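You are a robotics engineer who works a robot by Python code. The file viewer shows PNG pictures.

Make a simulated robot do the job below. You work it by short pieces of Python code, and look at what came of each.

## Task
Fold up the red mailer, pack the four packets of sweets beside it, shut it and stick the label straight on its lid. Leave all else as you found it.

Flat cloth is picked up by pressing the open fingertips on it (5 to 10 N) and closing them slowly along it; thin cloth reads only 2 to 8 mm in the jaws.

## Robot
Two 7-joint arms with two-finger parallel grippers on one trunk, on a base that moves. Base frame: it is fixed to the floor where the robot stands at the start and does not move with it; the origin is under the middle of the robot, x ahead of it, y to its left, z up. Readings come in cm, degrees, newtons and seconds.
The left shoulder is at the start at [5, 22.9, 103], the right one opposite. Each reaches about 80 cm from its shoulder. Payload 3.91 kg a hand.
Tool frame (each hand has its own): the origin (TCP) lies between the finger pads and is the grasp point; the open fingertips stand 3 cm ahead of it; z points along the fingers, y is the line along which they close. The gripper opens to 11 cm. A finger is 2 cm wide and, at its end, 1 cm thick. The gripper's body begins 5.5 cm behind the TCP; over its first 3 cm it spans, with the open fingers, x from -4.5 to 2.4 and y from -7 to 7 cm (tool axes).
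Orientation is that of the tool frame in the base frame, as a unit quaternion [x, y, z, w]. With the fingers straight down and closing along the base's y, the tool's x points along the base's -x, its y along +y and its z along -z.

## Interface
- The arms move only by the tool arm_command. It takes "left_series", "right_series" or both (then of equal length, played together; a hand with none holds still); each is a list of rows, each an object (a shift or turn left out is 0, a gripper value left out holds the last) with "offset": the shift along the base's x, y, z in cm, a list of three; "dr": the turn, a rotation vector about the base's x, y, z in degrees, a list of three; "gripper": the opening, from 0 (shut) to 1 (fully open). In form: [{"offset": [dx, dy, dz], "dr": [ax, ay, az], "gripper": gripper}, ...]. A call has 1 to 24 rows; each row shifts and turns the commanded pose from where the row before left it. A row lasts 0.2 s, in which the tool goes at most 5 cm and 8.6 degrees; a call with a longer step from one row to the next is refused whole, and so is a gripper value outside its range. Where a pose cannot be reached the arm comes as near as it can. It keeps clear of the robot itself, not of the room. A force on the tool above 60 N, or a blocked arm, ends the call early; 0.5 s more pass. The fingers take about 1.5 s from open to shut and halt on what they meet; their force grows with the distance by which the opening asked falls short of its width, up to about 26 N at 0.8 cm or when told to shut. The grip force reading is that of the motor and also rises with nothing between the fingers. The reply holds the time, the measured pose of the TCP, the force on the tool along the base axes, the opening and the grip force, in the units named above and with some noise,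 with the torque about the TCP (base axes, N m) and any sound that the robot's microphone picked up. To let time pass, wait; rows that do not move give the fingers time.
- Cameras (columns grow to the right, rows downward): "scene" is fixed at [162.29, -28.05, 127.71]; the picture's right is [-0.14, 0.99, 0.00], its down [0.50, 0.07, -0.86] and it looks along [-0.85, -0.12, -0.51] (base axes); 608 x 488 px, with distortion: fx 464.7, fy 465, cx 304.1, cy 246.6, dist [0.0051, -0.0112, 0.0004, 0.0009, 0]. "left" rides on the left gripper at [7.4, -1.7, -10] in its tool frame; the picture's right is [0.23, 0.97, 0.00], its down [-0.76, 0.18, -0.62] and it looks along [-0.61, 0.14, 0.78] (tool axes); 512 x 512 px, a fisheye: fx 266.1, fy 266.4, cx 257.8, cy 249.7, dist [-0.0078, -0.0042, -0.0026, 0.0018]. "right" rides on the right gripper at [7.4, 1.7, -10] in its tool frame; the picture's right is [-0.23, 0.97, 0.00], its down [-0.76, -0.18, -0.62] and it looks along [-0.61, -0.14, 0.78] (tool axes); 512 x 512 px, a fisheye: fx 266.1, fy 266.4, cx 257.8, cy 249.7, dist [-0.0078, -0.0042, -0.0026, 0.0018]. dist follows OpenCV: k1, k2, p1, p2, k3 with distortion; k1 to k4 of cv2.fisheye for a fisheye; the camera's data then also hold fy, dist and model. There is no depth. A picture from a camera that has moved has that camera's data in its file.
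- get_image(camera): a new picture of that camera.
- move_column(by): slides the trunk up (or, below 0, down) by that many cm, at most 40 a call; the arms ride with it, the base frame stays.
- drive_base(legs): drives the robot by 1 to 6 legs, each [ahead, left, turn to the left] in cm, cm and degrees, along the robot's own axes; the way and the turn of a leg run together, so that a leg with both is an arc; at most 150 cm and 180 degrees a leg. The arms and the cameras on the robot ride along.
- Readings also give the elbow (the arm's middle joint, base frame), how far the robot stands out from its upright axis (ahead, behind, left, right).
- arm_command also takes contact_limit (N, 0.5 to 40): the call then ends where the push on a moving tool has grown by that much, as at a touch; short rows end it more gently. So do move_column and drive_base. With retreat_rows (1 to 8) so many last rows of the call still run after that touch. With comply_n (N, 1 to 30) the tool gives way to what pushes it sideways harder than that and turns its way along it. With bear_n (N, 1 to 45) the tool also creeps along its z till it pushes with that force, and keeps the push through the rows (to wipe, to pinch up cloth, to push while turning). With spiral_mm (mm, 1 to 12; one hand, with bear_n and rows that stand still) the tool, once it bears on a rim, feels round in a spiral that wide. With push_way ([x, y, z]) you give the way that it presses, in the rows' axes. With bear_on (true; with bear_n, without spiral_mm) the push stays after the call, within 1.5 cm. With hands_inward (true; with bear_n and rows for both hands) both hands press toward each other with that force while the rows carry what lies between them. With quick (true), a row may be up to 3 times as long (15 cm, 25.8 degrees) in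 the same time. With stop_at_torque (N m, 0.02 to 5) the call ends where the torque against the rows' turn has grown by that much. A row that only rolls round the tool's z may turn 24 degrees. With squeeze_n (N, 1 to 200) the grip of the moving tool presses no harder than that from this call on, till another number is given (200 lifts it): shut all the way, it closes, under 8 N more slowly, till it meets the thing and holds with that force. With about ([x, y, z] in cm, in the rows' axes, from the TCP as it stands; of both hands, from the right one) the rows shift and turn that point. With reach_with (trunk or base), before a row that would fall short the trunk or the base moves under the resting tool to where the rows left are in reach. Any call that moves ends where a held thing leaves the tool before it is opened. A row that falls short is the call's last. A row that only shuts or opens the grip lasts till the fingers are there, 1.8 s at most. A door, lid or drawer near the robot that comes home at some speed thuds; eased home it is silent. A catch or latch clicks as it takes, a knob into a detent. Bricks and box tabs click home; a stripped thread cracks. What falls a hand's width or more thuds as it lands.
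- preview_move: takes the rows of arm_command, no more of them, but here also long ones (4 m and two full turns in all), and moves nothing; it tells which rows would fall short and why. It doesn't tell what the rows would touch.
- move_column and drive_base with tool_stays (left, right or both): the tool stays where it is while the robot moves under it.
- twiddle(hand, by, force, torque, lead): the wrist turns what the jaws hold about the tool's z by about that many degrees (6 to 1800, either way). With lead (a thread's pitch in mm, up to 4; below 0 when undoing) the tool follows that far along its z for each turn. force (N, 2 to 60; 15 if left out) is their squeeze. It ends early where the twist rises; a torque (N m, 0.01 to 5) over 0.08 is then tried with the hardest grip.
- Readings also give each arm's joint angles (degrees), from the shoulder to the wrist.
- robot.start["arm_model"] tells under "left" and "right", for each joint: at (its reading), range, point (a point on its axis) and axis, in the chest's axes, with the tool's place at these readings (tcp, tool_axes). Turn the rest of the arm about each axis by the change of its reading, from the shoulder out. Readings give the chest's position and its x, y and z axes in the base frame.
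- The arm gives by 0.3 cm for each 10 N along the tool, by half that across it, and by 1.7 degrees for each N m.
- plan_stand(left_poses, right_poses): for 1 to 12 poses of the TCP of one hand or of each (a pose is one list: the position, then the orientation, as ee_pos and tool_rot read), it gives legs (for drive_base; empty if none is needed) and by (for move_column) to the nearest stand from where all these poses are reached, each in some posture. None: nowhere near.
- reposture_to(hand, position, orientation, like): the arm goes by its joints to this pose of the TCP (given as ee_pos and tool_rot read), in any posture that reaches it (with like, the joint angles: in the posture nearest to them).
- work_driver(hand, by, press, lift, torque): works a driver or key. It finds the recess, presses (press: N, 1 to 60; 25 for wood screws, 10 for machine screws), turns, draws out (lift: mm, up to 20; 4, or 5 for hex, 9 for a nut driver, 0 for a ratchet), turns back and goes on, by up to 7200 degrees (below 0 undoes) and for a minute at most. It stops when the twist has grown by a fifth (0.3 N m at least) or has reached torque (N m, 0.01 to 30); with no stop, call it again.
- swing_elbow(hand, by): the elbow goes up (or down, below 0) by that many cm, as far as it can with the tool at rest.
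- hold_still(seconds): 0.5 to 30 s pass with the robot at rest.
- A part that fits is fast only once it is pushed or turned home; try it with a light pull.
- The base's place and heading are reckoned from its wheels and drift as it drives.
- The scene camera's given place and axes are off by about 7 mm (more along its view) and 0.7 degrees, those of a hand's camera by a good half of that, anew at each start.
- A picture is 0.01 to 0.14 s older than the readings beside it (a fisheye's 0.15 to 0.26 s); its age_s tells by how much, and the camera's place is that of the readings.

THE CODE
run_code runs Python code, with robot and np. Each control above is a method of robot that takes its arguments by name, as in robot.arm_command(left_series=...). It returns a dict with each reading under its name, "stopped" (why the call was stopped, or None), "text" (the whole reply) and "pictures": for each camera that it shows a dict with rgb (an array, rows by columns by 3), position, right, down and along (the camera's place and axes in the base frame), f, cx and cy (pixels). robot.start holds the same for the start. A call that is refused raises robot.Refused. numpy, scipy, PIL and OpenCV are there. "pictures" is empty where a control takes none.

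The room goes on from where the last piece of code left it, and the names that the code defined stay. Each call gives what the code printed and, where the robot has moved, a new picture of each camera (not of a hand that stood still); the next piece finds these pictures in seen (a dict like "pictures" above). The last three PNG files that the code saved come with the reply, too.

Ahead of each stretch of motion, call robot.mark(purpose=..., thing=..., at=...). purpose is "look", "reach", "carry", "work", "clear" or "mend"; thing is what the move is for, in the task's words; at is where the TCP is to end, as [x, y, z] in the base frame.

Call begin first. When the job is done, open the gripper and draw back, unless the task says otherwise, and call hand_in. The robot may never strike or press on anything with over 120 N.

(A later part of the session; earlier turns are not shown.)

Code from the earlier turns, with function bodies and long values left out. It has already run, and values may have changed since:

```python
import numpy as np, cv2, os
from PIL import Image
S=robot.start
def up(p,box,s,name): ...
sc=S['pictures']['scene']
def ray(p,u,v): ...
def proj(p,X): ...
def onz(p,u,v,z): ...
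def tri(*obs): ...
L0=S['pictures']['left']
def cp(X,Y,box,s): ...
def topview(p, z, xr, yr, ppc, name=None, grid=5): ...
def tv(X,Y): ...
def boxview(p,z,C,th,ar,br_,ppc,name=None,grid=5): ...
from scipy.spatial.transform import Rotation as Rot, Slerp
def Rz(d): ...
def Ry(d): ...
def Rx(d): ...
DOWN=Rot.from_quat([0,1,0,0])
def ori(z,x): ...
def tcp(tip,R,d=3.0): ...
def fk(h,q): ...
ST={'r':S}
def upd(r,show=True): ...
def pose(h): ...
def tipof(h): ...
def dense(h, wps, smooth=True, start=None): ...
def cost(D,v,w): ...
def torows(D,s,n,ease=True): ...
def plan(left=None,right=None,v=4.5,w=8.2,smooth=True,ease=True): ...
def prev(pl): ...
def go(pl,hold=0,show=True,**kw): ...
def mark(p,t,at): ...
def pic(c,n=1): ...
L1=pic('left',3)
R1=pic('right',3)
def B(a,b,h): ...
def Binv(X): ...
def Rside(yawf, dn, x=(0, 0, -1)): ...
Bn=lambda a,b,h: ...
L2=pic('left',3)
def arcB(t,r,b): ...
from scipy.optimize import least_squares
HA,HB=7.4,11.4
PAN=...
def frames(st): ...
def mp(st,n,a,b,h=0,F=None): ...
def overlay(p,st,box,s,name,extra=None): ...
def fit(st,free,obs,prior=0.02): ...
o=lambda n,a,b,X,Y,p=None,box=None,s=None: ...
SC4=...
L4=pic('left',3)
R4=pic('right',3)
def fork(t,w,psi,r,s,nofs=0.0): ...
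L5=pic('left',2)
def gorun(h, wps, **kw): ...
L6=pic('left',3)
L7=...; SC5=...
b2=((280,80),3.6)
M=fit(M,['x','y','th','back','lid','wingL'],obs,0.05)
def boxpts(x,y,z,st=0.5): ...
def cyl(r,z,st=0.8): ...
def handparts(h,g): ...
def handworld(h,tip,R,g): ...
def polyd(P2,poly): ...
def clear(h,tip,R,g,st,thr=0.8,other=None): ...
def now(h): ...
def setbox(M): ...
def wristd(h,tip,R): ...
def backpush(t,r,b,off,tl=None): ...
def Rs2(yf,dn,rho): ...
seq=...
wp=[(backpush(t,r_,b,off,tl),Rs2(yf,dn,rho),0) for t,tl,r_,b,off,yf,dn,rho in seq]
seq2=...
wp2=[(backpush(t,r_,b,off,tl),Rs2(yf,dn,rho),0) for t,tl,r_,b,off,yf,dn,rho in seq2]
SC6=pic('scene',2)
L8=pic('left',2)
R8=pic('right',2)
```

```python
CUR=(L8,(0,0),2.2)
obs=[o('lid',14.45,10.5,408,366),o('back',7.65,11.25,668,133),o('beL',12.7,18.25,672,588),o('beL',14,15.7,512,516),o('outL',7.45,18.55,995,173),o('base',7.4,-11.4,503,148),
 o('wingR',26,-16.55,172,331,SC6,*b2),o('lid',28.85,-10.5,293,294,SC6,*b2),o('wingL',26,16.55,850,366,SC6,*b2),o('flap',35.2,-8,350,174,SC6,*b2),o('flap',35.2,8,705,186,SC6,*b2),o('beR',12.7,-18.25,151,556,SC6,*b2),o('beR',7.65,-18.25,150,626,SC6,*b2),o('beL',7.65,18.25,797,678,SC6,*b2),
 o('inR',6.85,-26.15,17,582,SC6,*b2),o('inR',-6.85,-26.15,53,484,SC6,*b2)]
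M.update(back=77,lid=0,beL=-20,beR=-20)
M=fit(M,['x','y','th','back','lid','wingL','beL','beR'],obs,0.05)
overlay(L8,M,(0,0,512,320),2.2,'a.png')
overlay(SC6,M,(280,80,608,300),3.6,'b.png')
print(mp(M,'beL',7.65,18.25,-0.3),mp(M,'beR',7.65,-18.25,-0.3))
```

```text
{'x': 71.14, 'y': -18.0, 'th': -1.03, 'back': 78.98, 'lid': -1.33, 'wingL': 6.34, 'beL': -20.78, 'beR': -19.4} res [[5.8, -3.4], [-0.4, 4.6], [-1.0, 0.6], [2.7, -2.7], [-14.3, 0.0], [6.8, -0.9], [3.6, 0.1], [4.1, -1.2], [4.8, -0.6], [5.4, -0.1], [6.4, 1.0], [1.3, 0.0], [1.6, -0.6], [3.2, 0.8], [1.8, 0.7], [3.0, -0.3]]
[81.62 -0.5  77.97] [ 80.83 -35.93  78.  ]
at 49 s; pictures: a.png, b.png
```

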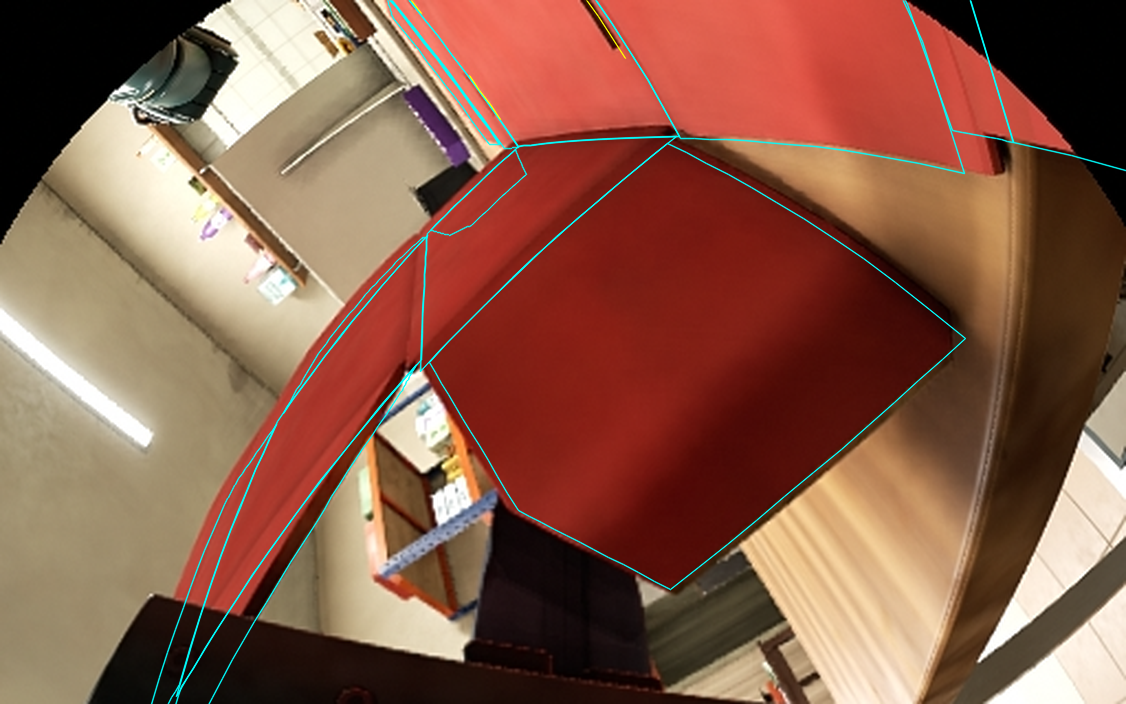

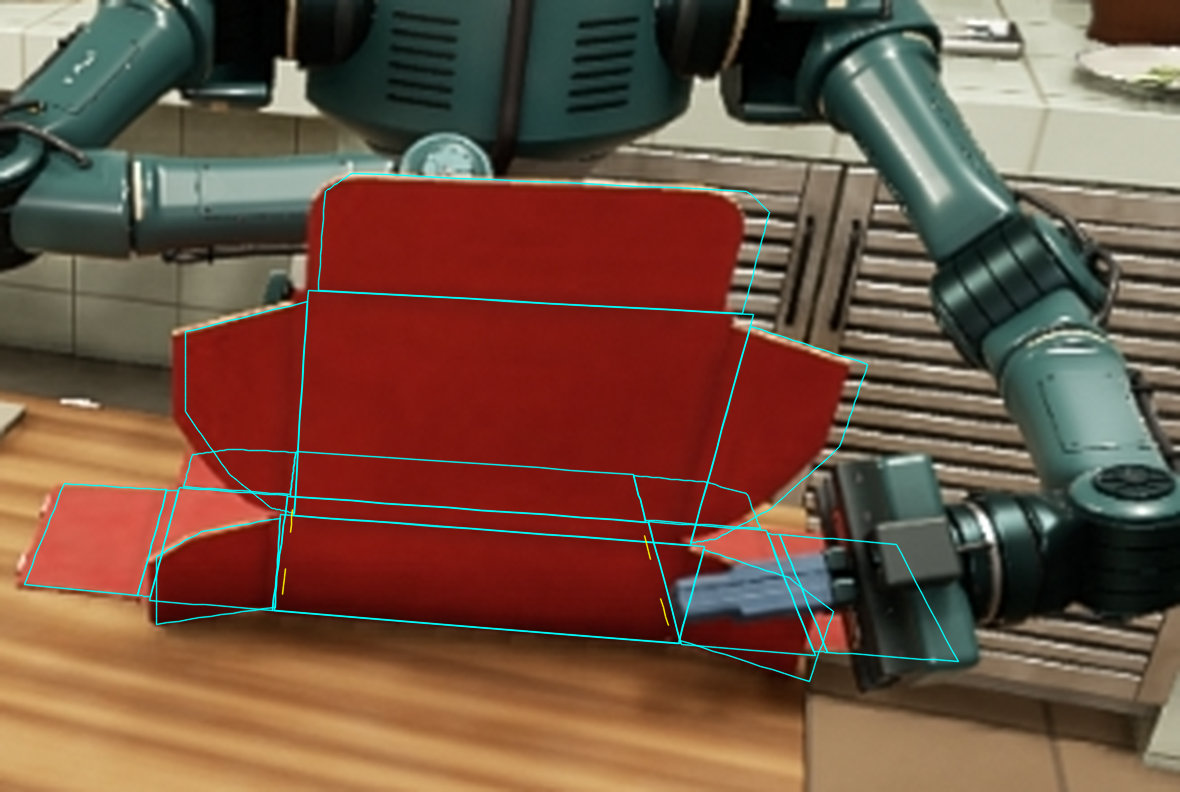

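```python
def toolcam(h,p):
    s=-1 if h=='left' else 1
    # nominal camera in tool axes, from the start picture
    p0=S['pictures'][h];R=Rot.from_quat(S[h+'_tool_rot']);q=dict(p)
    q['position']=R.inv().apply(p0['position']-np.array(S[h+'_ee_pos']))
    for k in('right','down','along'): q[k]=R.inv().apply(p0[k])
    return q
def fingerov(h,p,g,box,s,cam=None):
    q=cam or toolcam(h,p);im=np.array(up(p,box,s,'tmp.jpg'))
    for sg in(1,-1):
        for P in([(1,g/2,-5.5),(1,g/2,3),(-1,g/2,3),(-1,g/2,-5.5)],[(1,g/2,3),(1,g/2+1,3),(1,g/2+1,0)]):
            P=np.array(P,float)*[1,sg,1];P=np.concatenate([np.linspace(P[i],P[i+1],10) for i in range(len(P)-1)])
            uv=(proj(q,P)+0.5-np.array(box[:2]))*s
            cv2.polylines(im,[uv.round().astype(np.int32)],False,(0,255,0),1,cv2.LINE_AA)
    return im
print({k:v for k,v in toolcam('left',L0).items() if k in('position','right','down','along')})
g_=lambda p:dict(p,rgb=(255*(p['rgb']/255.)**0.6).astype(np.uint8))
a=fingerov('left',g_(L1),11.02,(90,150,430,310),4);b=fingerov('left',g_(L5),3.99,(90,150,430,310),4)
Image.fromarray(np.vstack([a,b])).save('a.png')
a=fingerov('right',g_(R1),11.02,(90,150,430,310),4);b=fingerov('right',g_(R4),4.96,(90,150,430,310),4)
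Image.fromarray(np.vstack([a,b])).save('b.png')
```

```text
{'position': array([  7.38,  -1.73, -10.03]), 'right': array([0.23, 0.97, 0.  ]), 'down': array([-0.76,  0.18, -0.62]), 'along': array([-0.61,  0.14,  0.78])}
at 49 s; pictures: a.png, b.png
```

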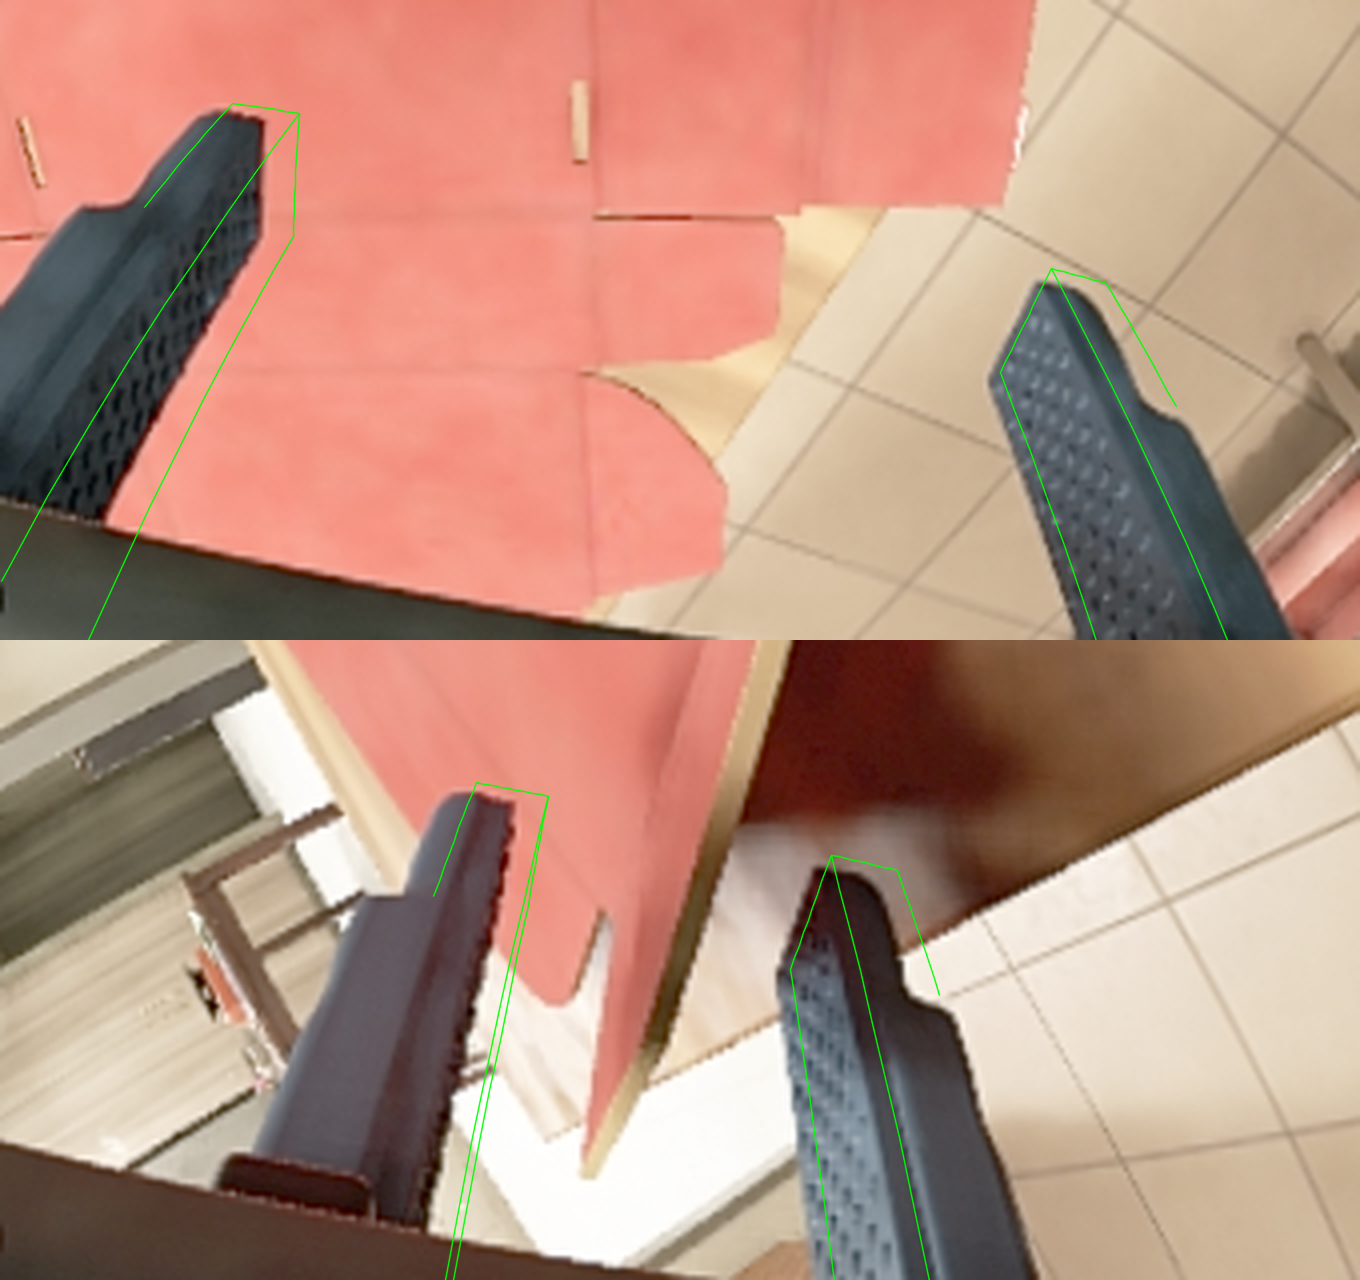

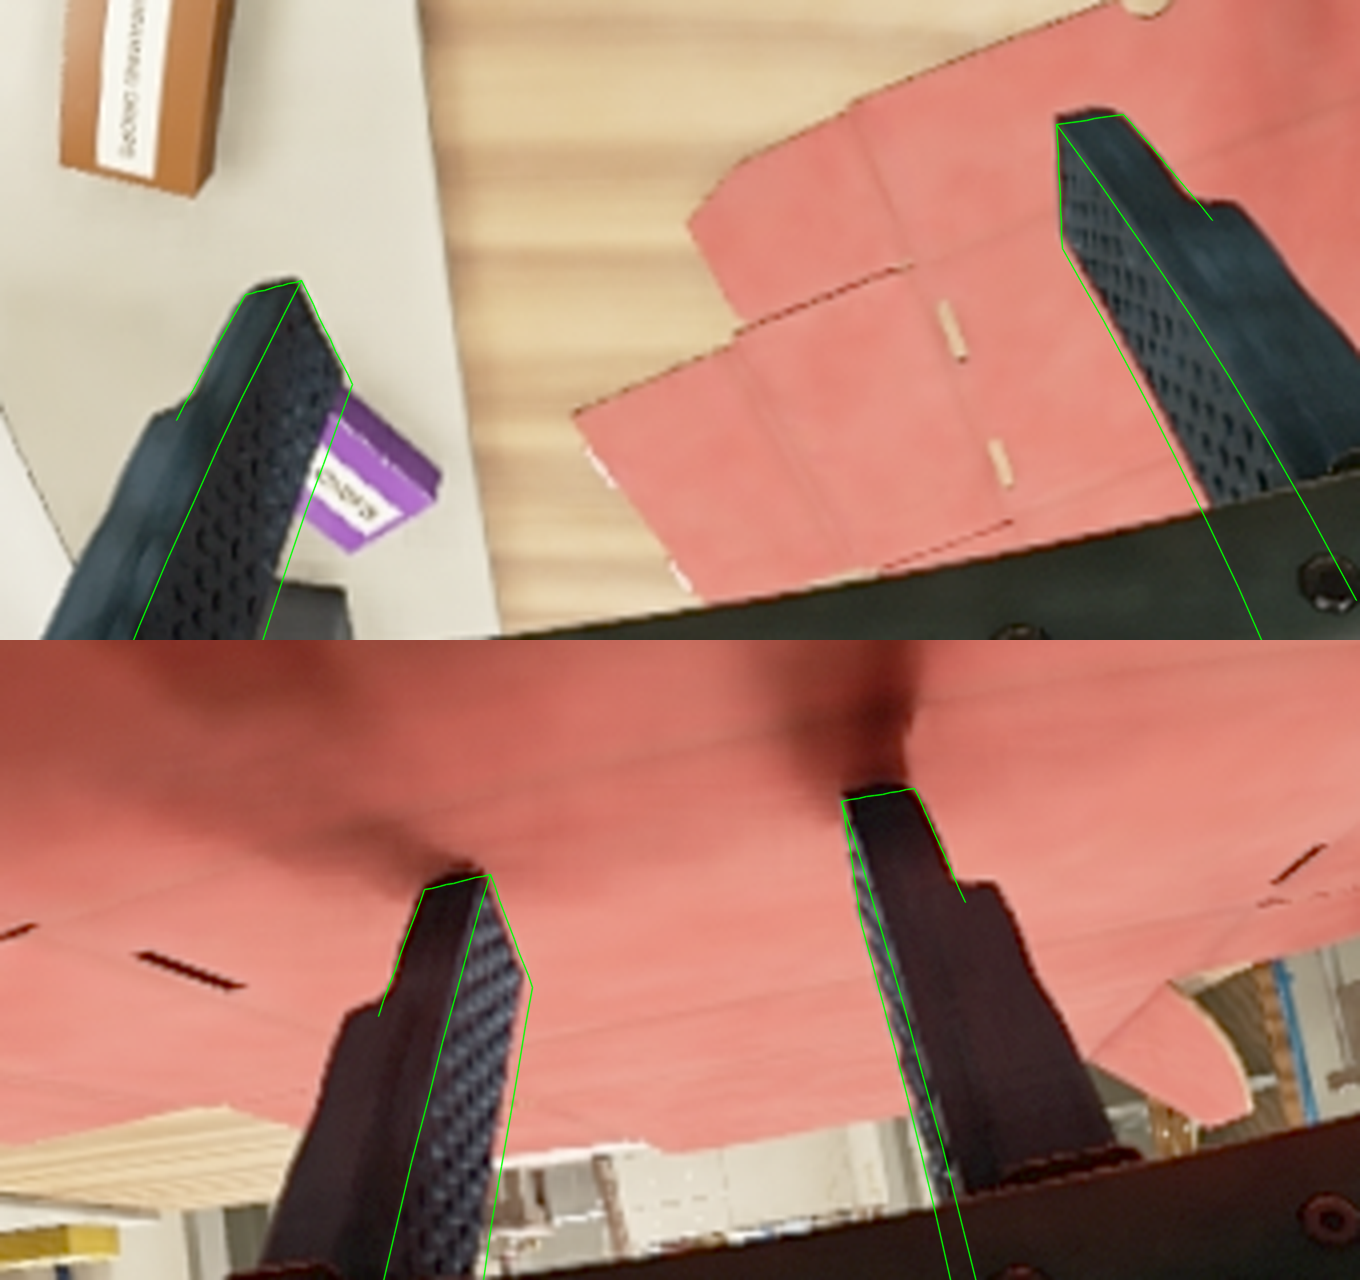

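```python
TC={h:toolcam(h,S['pictures'][h]) for h in('left','right')}
def axes(p): return np.stack([p['right'],p['down'],p['along']],1)
def corr(p,c):
    # c: shift (cm) and turn (deg) in the camera's own axes
    A=axes(p);A2=A@Rot.from_rotvec(c[3:],degrees=True).as_matrix()
    return dict(p,position=p['position']+A@c[:3],right=A2[:,0],down=A2[:,1],along=A2[:,2])
def camdirs(p,uv):
    q=dict(p,position=np.zeros(3),right=np.array([1.,0,0]),down=np.array([0,1.,0]),along=np.array([0,0,1.]))
    return np.array([ray(q,*x)[1] for x in uv])
sift=cv2.SIFT_create(3000,contrastThreshold=0.015)
def feats(p):
    im=p['rgb'];g=cv2.cvtColor(im,cv2.COLOR_RGB2GRAY);m=np.zeros(g.shape,np.uint8)
    cv2.circle(m,(258,250),290,255,-1);m[255:]=0;m[170:,130:440]=0
    red=(im[...,0].astype(int)>1.6*im[...,1])&(im[...,0]>50);m[cv2.dilate(red.astype(np.uint8),np.ones((9,9)))>0]=0
    k,d=sift.detectAndCompute(cv2.resize(g,None,fx=2,fy=2,interpolation=cv2.INTER_CUBIC),cv2.resize(m,None,fx=2,fy=2))
    return camdirs(p,(np.array([x.pt for x in k])+.5)/2-.5),d
Ls=[L1,L2,L4,L5,L6,L7,L8];Fs=[feats(p) for p in Ls];pairs=[]
def epi(p,q,a,b):
    da=a@axes(p).T;db=b@axes(q).T;t=q['position']-p['position'];t/=np.linalg.norm(t)
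    n1=np.cross(t,da);n2=np.cross(t,db)
    return (n1*db).sum(1)/np.sqrt((n1**2).sum(1)+(n2**2).sum(1))*266
for i in range(len(Ls)):
    for j in range(i):
        ms=[m for m,n in cv2.BFMatcher().knnMatch(Fs[i][1],Fs[j][1],k=2) if m.distance<0.72*n.distance]
        if not ms: continue
        a=Fs[i][0][[m.queryIdx for m in ms]];b=Fs[j][0][[m.trainIdx for m in ms]];e=epi(Ls[i],Ls[j],a,b);k=np.abs(e)<8
        if k.sum()>3: pairs.append((i,j,a[k],b[k]));print(i,j,k.sum(),np.median(e[k]).round(2),end='; ')
bxo=(90,150)
fo=[(11.02,-1,1,265,121),(11.02,-1,-1,262,238),(11.02,1,1,1039,282),(11.02,1,-1,988,381),(3.99,-1,1,515,803-640),(3.99,1,1,816,869-640),(3.99,1,-1,777,978-640)]
def res(x):
    c=x[:6];r=[epi(corr(Ls[i],c),corr(Ls[j],c),a,b)/max(1,np.sqrt(len(a)/8)) for i,j,a,b in pairs]
    q=corr(TC['left'],c)
    r+=[2*(proj(q,[sx*1.0,sy*(g/2+x[6]),3])[0]-cp(X,Y,bxo,4)) for g,sy,sx,X,Y in fo]
    return np.concatenate(r+[c[:3]/0.3,c[3:]/0.35])
oo=least_squares(res,np.zeros(7),loss='soft_l1');print(oo.x,np.std(res(np.zeros(7))),np.std(res(oo.x)))
CAL={'left':oo.x[:6],'right':np.zeros(6),'scene':np.zeros(6)}
```

```text
2 1 18 0.97; 3 1 6 0.51; 3 2 33 -0.26; 4 1 8 0.3; 4 2 105 -1.29; 4 3 19 -0.89; 5 1 49 0.77; 5 2 23 -1.12; 5 3 8 -3.64; 5 4 8 -1.2; 6 1 22 -0.91; 6 2 4 -1.07; 6 5 32 0.06; [ 0.22 -0.06  0.15  0.37  0.44 -0.36  0.11] 2.2386854457154577 1.2514736834122013
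at 49 s; pictures: none, as the robot has not moved
```

```python
def pic(c,n=1):
    ps=[robot.get_image(camera=c)['pictures'][c] for i in range(n)]
    p=dict(ps[-1]);p['rgb']=np.mean([q['rgb'].astype(float) for q in ps],0).astype(np.uint8)
    if n>1 and c!='scene': p['position']=np.mean([q['position'] for q in ps],0)
    return corr(p,CAL[c])
L8c=corr(L8,CAL['left'])
CUR=(L8c,(0,0),2.2);b3=((0,100),2.4)
obsH=[o('lid',14.45,10.5,408,366),o('back',7.65,11.25,668,133),o('beL',12.7,18.25,672,588),o('beL',14,15.7,512,516),o('outL',7.45,18.55,995,173),o('base',7.4,-11.4,503,148),o('base',5.5,10.95,618,46),
 o('base',-7.5,-11.3,232,290,R8,*b3),o('base',-5.5,-10.95,294,308,R8,*b3),o('base',-2.35,-10.95,355,327,R8,*b3),o('base',-5.5,10.95,1108,154,R8,*b3),o('base',-2.35,10.95,1060,197,R8,*b3),o('base',2.35,10.95,998,246,R8,*b3),o('base',5.5,10.95,975,267,R8,*b3),o('base',-7.5,11.3,1153,114,R8,*b3)]
M=fit(M,['x','y','z','th','back','lid','beL'],obsH,0.05)
overlay(L8c,M,(0,0,512,320),2.2,'a.png');overlay(R8,M,(0,100,512,330),2.4,'b.png')
obsS=[x for x in obs if x[0] is SC6]+[o('inL',6.85,26.15,944,650,SC5,*b2),o('inL',-6.85,26.15,885,537,SC5,*b2)]
# fingertips in scene pictures (tip centres from the readings)
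ft=[(SC6,tipof('left'),*cp(676,602,*b2)),(SC4,np.array([77.46,-9,92.47]),*cp(650,457,(280,60),3.5)),(SC4,np.array([66.4,-20.24+3,78.87]),*cp(615,149,(270,190),4.4)),(SC4,np.array([66.4,-20.24-3,78.87]),*cp(497,141,(270,190),4.4)),
    (sc,np.array([35.5,-26.35-6,98.21]),*cp(333,414,(270,0),4)),(sc,np.array([35.5,-26.35+6,98.21]),*cp(519,421,(270,0),4))]
def res(x):
    q=corr(sc,x[:6]);s=dict(M,back=x[6],lid=x[7],wingL=x[8],beR=x[9]);F=frames(s)
    r=[proj(q,mp(s,n,a,b,F=F))[0]-(u,v) for p,n,a,b,u,v in obsS]+[(proj(q,X)[0]-(u,v))*(1 if i<4 else .3) for i,(p,X,u,v) in enumerate(ft)]
    return np.concatenate(r+[x[:3]/0.6,x[3:6]/0.6,[(x[6]-M['back'])/1]])
oo=least_squares(res,np.r_[np.zeros(6),M['back'],M['lid'],6,-20],loss='soft_l1');print(oo.x,res(oo.x).round(1))
CAL['scene']=oo.x[:6];M.update(lid=oo.x[7],wingL=oo.x[8],beR=oo.x[9])
overlay(corr(SC6,CAL['scene']),M,(280,80,608,300),3.6,'c.png')
```

```text
{'x': 71.03, 'y': -17.93, 'z': 78.14, 'th': -1.44, 'back': 77.96, 'lid': -1.33, 'beL': -21.47} res [[2.6, -2.1], [-3.4, 3.6], [-2.1, 4.1], [0.7, 0.2], [-14.8, -1.6], [4.3, -1.4], [0.1, 4.0], [2.7, -1.9], [0.9, -3.0], [0.6, -1.1], [0.0, -1.2], [-0.5, -0.9], [1.7, -1.2], [-0.9, 0.1], [0.6, 1.1]]
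[  0.36  -0.09  -0.5   -0.02   0.08   0.62  78.23   0.3    1.73 -20.27] [ 0.1  0.5  0.  -1.1  0.3 -0.1  0.6 -0.   0.5  0.3 -1.3  0.8 -0.5 -0.2
 -0.5 -0.2 -0.1  1.   1.2  0.1  0.   1.4 -0.2  0.5  0.4 -1.  -0.9 -1.4
  0.  -0.3  0.1  0.   0.  -0.2 -0.2 -0.4  0.6 -0.2 -0.8 -0.   0.1  1.
  0.3]
at 49 s; pictures: a.png, b.png, c.png
```

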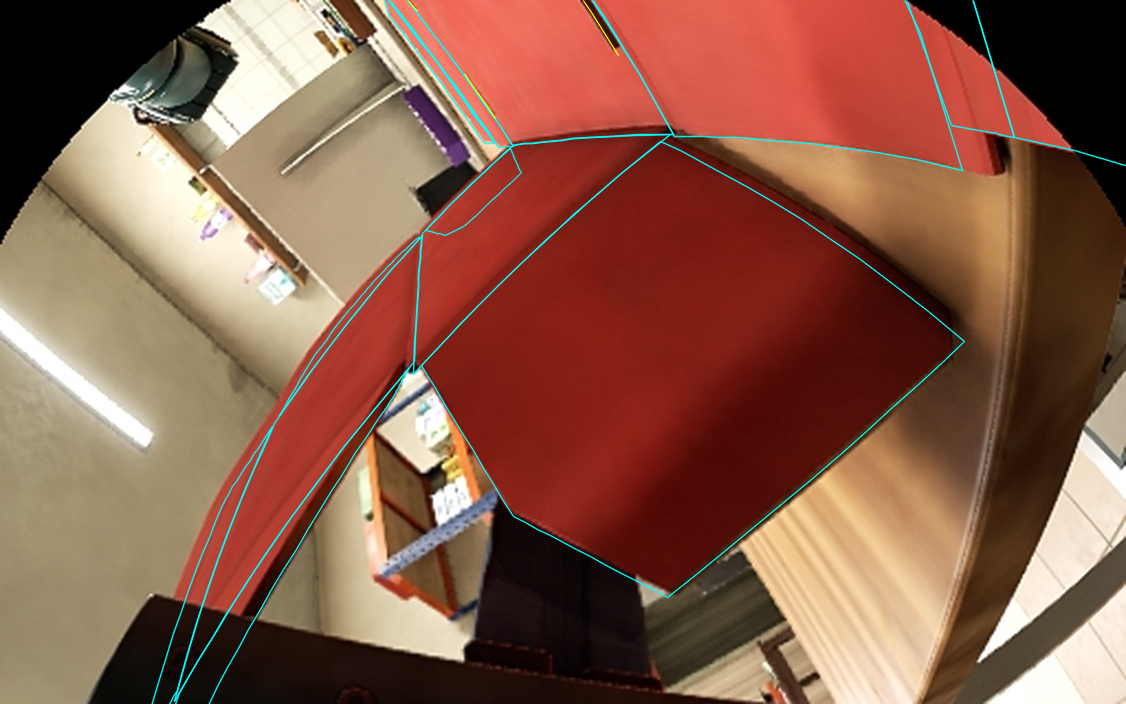

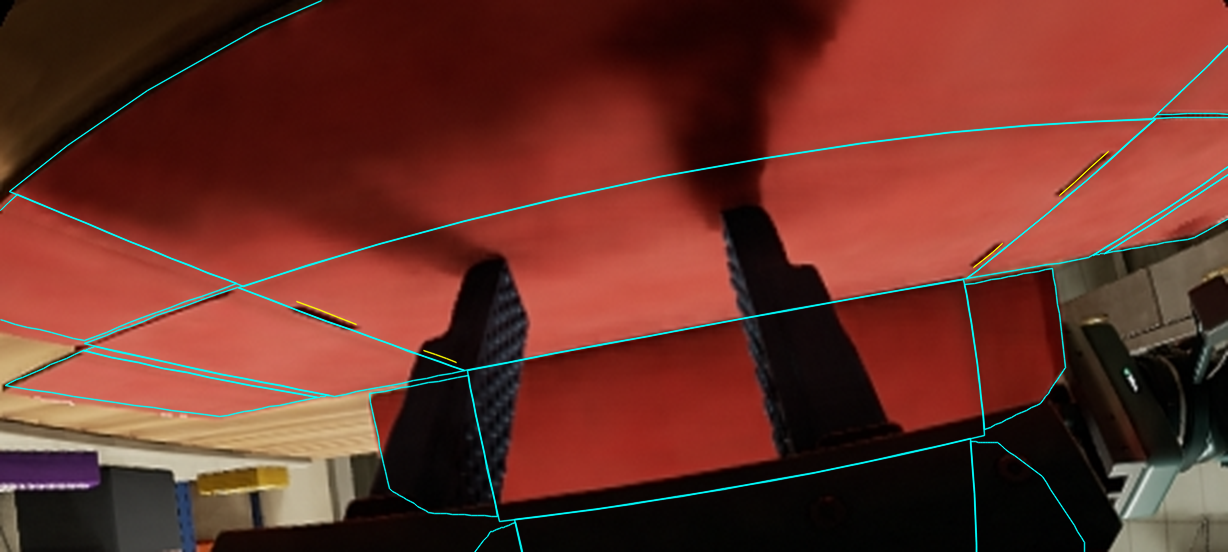

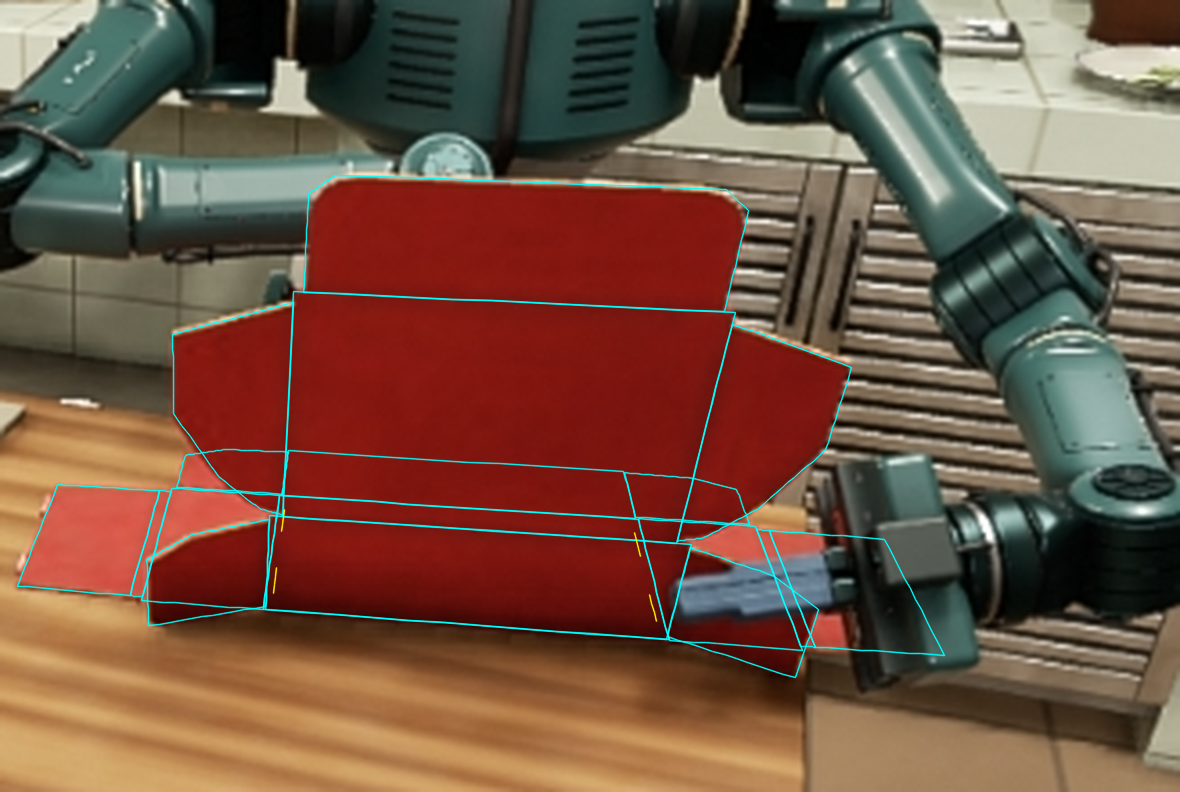

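```python
M['z']=78.2;setbox(M)
def earpt(wall,side,t,e,s,r,off):
    # wall: +1 back, -1 front; side: +1 left, -1 right
    t,e=np.radians([t,e]);er=np.array([wall*np.cos(t),0,np.sin(t)]);n=np.array([-wall*np.sin(t),0,np.cos(t)]);Y=np.array([0,side,0.])
    return B(*(np.array([wall*HA,side*11.25,0])+r*er+s*(np.cos(e)*Y+np.sin(e)*n)+off*(np.sin(e)*Y-np.cos(e)*n)))
seq=[(78,-21,4.0,4.6,2.6,-4,28,25),(78,-19,5.0,3.0,1.6,-4,42,5),(84,10,5.0,2.5,1.3,3,45,0),(86,40,5.0,2.4,1.2,12,46,0),(84,70,5.0,2.3,1.1,20,48,0),(79,100,5.0,2.2,1.1,28,51,0),(76,125,5.0,2.2,1.2,37,54,0),(74,147,5.0,2.2,1.25,45,56,0)]
wp=[]
for t,e,s,r_,off,yf,dn,rho in seq:
    tip=earpt(1,1,t,e,s,r_,off);R=Rs2(yf,dn,rho);wp.append((tip,R,0))
    print(e,Binv(tip),wristd('left',tip,R),clear('left',tip,R,0,dict(M,back=t,beL=e),other=now('right')))
prev(plan(left=wp,v=2,w=7))
```

```text
-21 [12.13 14.05  3.7 ] 60.9 ['f+/beL 0.7', 'f-/beL 0.0']
-19 [11.1  15.46  2.28] 58.9 ['f+/beL 0.3', 'f-/beL 0.0']
10 [ 8.07 16.4   2.44] 53.9 ['f-/beL 0.0']
40 [ 5.28 15.85  2.55] 48.7 ['f+/beL 0.5', 'f-/beL 0.0']
70 [ 3.34 13.99  2.74] 44.6 ['f+/beL 0.2', 'f-/beL 0.0']
100 [ 2.8  11.47  3.14] 42.4 ['f+/beL 0.1', 'f-/beL 0.0']
125 [3.29 9.37 3.29] 41.8 ['f+/beL 0.2', 'f-/beL 0.2']
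147 [4.38 7.74 3.15] 42.5 ['f+/beL 0.1', 'f-/beL 0.3']
rows 18 | every row is in reach
at 49 s; pictures: scene
```

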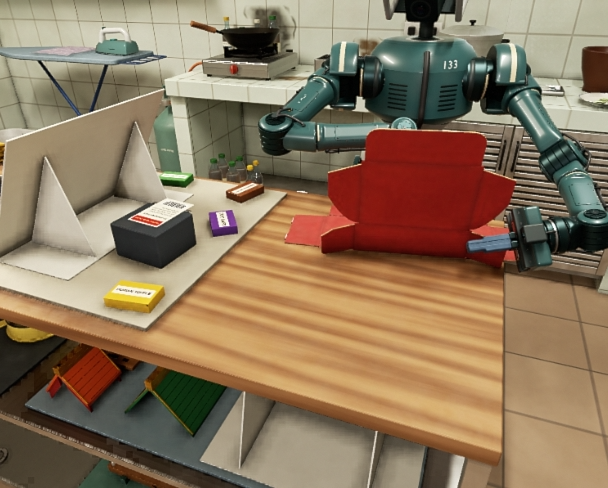

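```python
seq[0]=(78,-21,4.0,4.6,2.6,4,28,25);seq[1]=(78,-19,5.0,3.0,1.8,2,42,5)
wp=[(earpt(1,1,t,e,s,r_,off),Rs2(yf,dn,rho),0) for t,e,s,r_,off,yf,dn,rho in seq]
mark('work','red mailer',tcp(*wp[-1][:2]))
go(plan(left=wp,v=2,w=7),hold=2)
def look(M,ls=(0,0,512,320),rs=(0,60,512,330),ss=(280,80,608,300),cams=('left','right','scene'),n=2):
    out={}
    for c,box,nm in(('left',ls,'a.png'),('right',rs,'b.png'),('scene',ss,'c.png')):
        if c in cams:
            out[c]=pic(c,n);overlay(out[c],M,box,SCL[c],nm);out[c+'_v']=(box[:2],SCL[c])
    return out
SCL={'left':2.4,'right':2.4,'scene':3.6}
V=look(dict(M,back=75,beL=147))
```

```text
t 53.0 stopped: None
  left tip [ 75.69 -10.47  81.49] z [ 0.39 -0.41 -0.83] x [-0.57  0.6  -0.56] F [-1.5, -0.3, 1.4] T [-0.04, 0.02, -0.01] op 0.0 gf 20.3 q [70, 33, -70, 100, 66, -68, 16]
  right tip [ 66.47 -20.19  78.83] z [ 0.67 -0.01 -0.74] x [-0.74  0.01 -0.67] F [-1.1, -2.7, 28.7] T [-0.16, -0.35, -0.2] op 4.97 gf 0.0 q [72, 28, -90, 124, -149, 97, -86]
  > left_mean force: [-0.6, 0.15, 0.23]
  > right_mean force: [-0.83, -3.34, 28.08]
  > right_still pressing with: 28
  > left joints allow a turn about the tool's z of: [190.0, -200.0]
at 53 s; pictures: scene, left, a.png, b.png, c.png
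```

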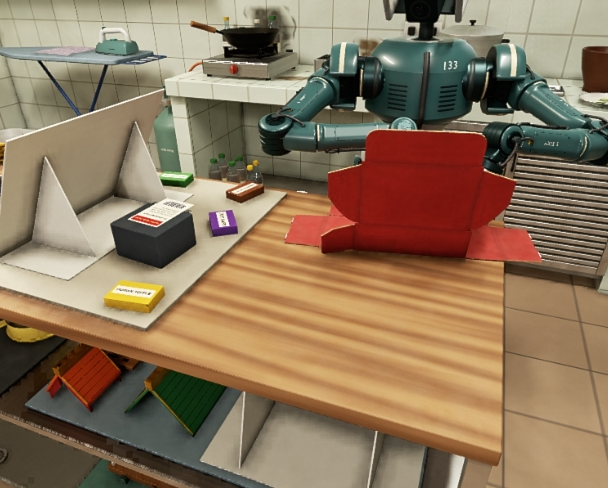

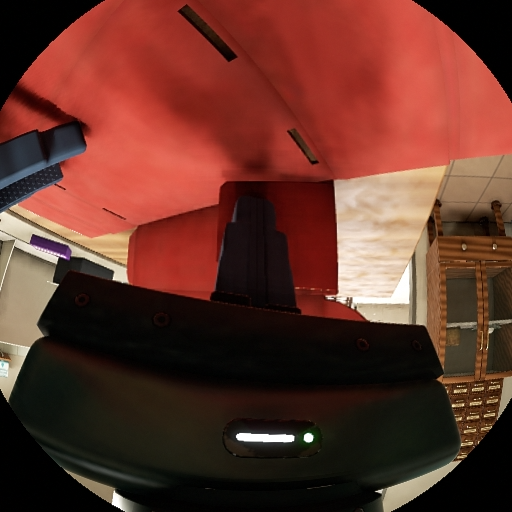

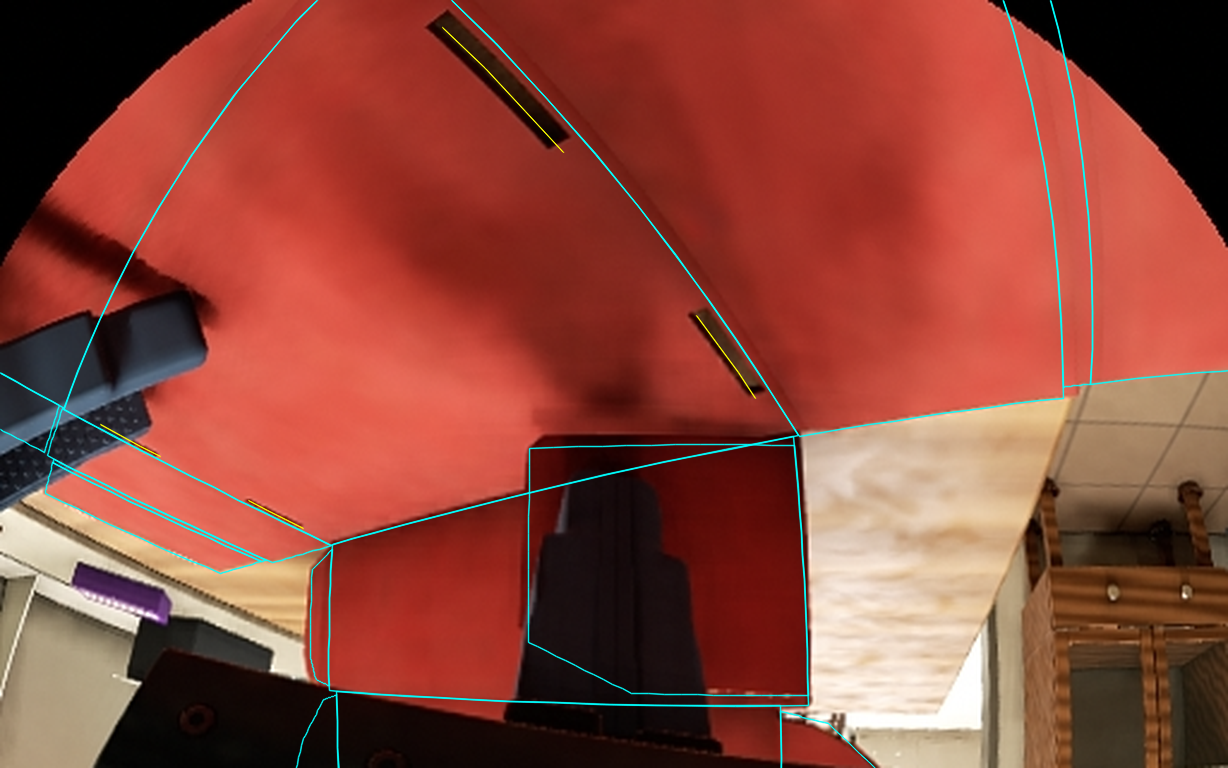

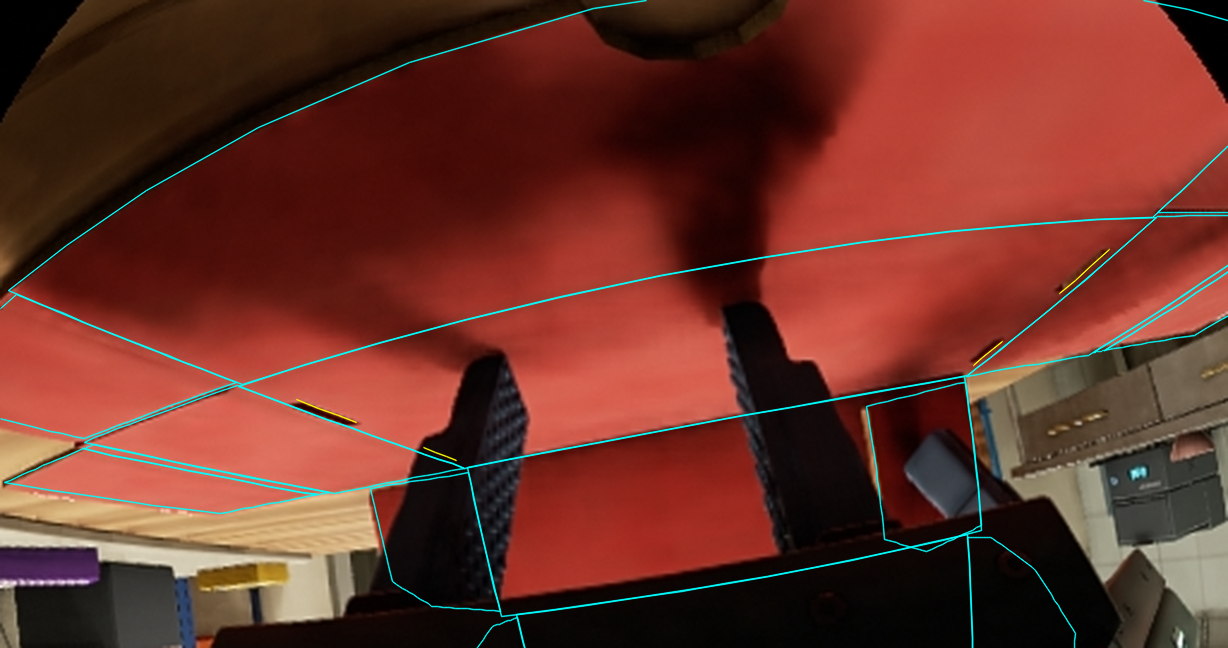

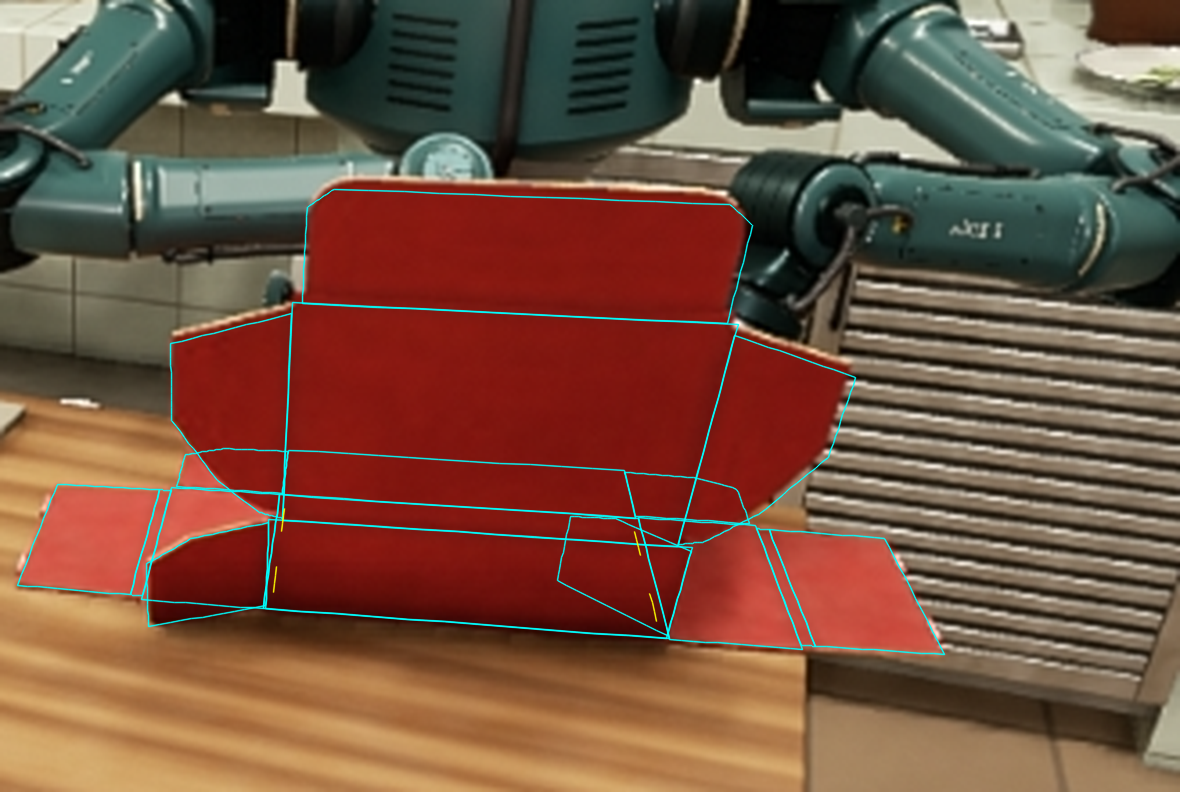

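```python
HB=11.55
for s,n in((1,'L'),(-1,'R')):
    PAN['out'+n]=('base',(0,s*HB),(s,0),[(-7.45,s*HB),(-7.45,s*18.75),(7.45,s*18.75),(7.45,s*HB)])
    PAN['strip'+n]=('out'+n,(0,s*18.75),(s,0),[(-7,s*18.75),(-7,s*19.5),(7,s*19.5),(7,s*18.75)])
    PAN['in'+n]=('strip'+n,(0,s*19.5),(s,0),[(-7,s*19.5),(-6.85,s*26.25),(6.85,s*26.25),(7,s*19.5)])
PAN['base']=(None,None,None,[(-HA,-HB),(HA,-HB),(HA,HB),(-HA,HB)])
Rl=pose('left')[1]
wp=[(earpt(1,1,77,122,5.3,2.4,1.2),None),(earpt(1,1,77,95,6.3,2.8,1.2),None),(earpt(1,1,77,72,8.2,3.2,1.2),None)]
mark('clear','red mailer',tcp(wp[-1][0],Rl))
go(plan(left=wp,v=2.5),show=False)
upd(robot.move_column(by=8));print(ST['r']['chest position'])
Rh1=Rz(M['th'])*Ry(-8)*DOWN
pl=plan(right=[(B(3.5,-7,1.8),Rh1,4.0)],left=[(B(-19,13,4),Rs2(45,32,0),0)]);prev(pl)
V=look(dict(M,back=77,beL=75))
```

```text
t 56.0 stopped: None
  left tip [72.29 -3.01 90.69] z [ 0.39 -0.41 -0.83] x [-0.57  0.6  -0.56] F [0.4, -0.4, -0.3] T [-0.03, -0.01, -0.05] op 0.0 gf 20.2 q [69, 48, -68, 111, 72, -67, 13]
  right tip [ 66.38 -20.18  85.24] z [ 0.65 -0.   -0.76] x [-0.76  0.   -0.65] F [0.3, -0.3, -0.1] T [0.04, 0.03, -0.02] op 4.97 gf 0.1 q [71, 28, -90, 123, -149, 95, -87]
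[21.13, -14.62, 111.16]
rows 6 | left hand would fall short: row 5, 6 (row 5: joint 4 at its end (1 is at the shoulder); short by 1.9 cm and 2.0 degrees; the last pose is in reach with the trunk moved by 5.0 cm; with reach_with the robot looks for a place from which the rows are in reach)
at 56 s; pictures: scene, right, left, a.png, b.png, c.png
```

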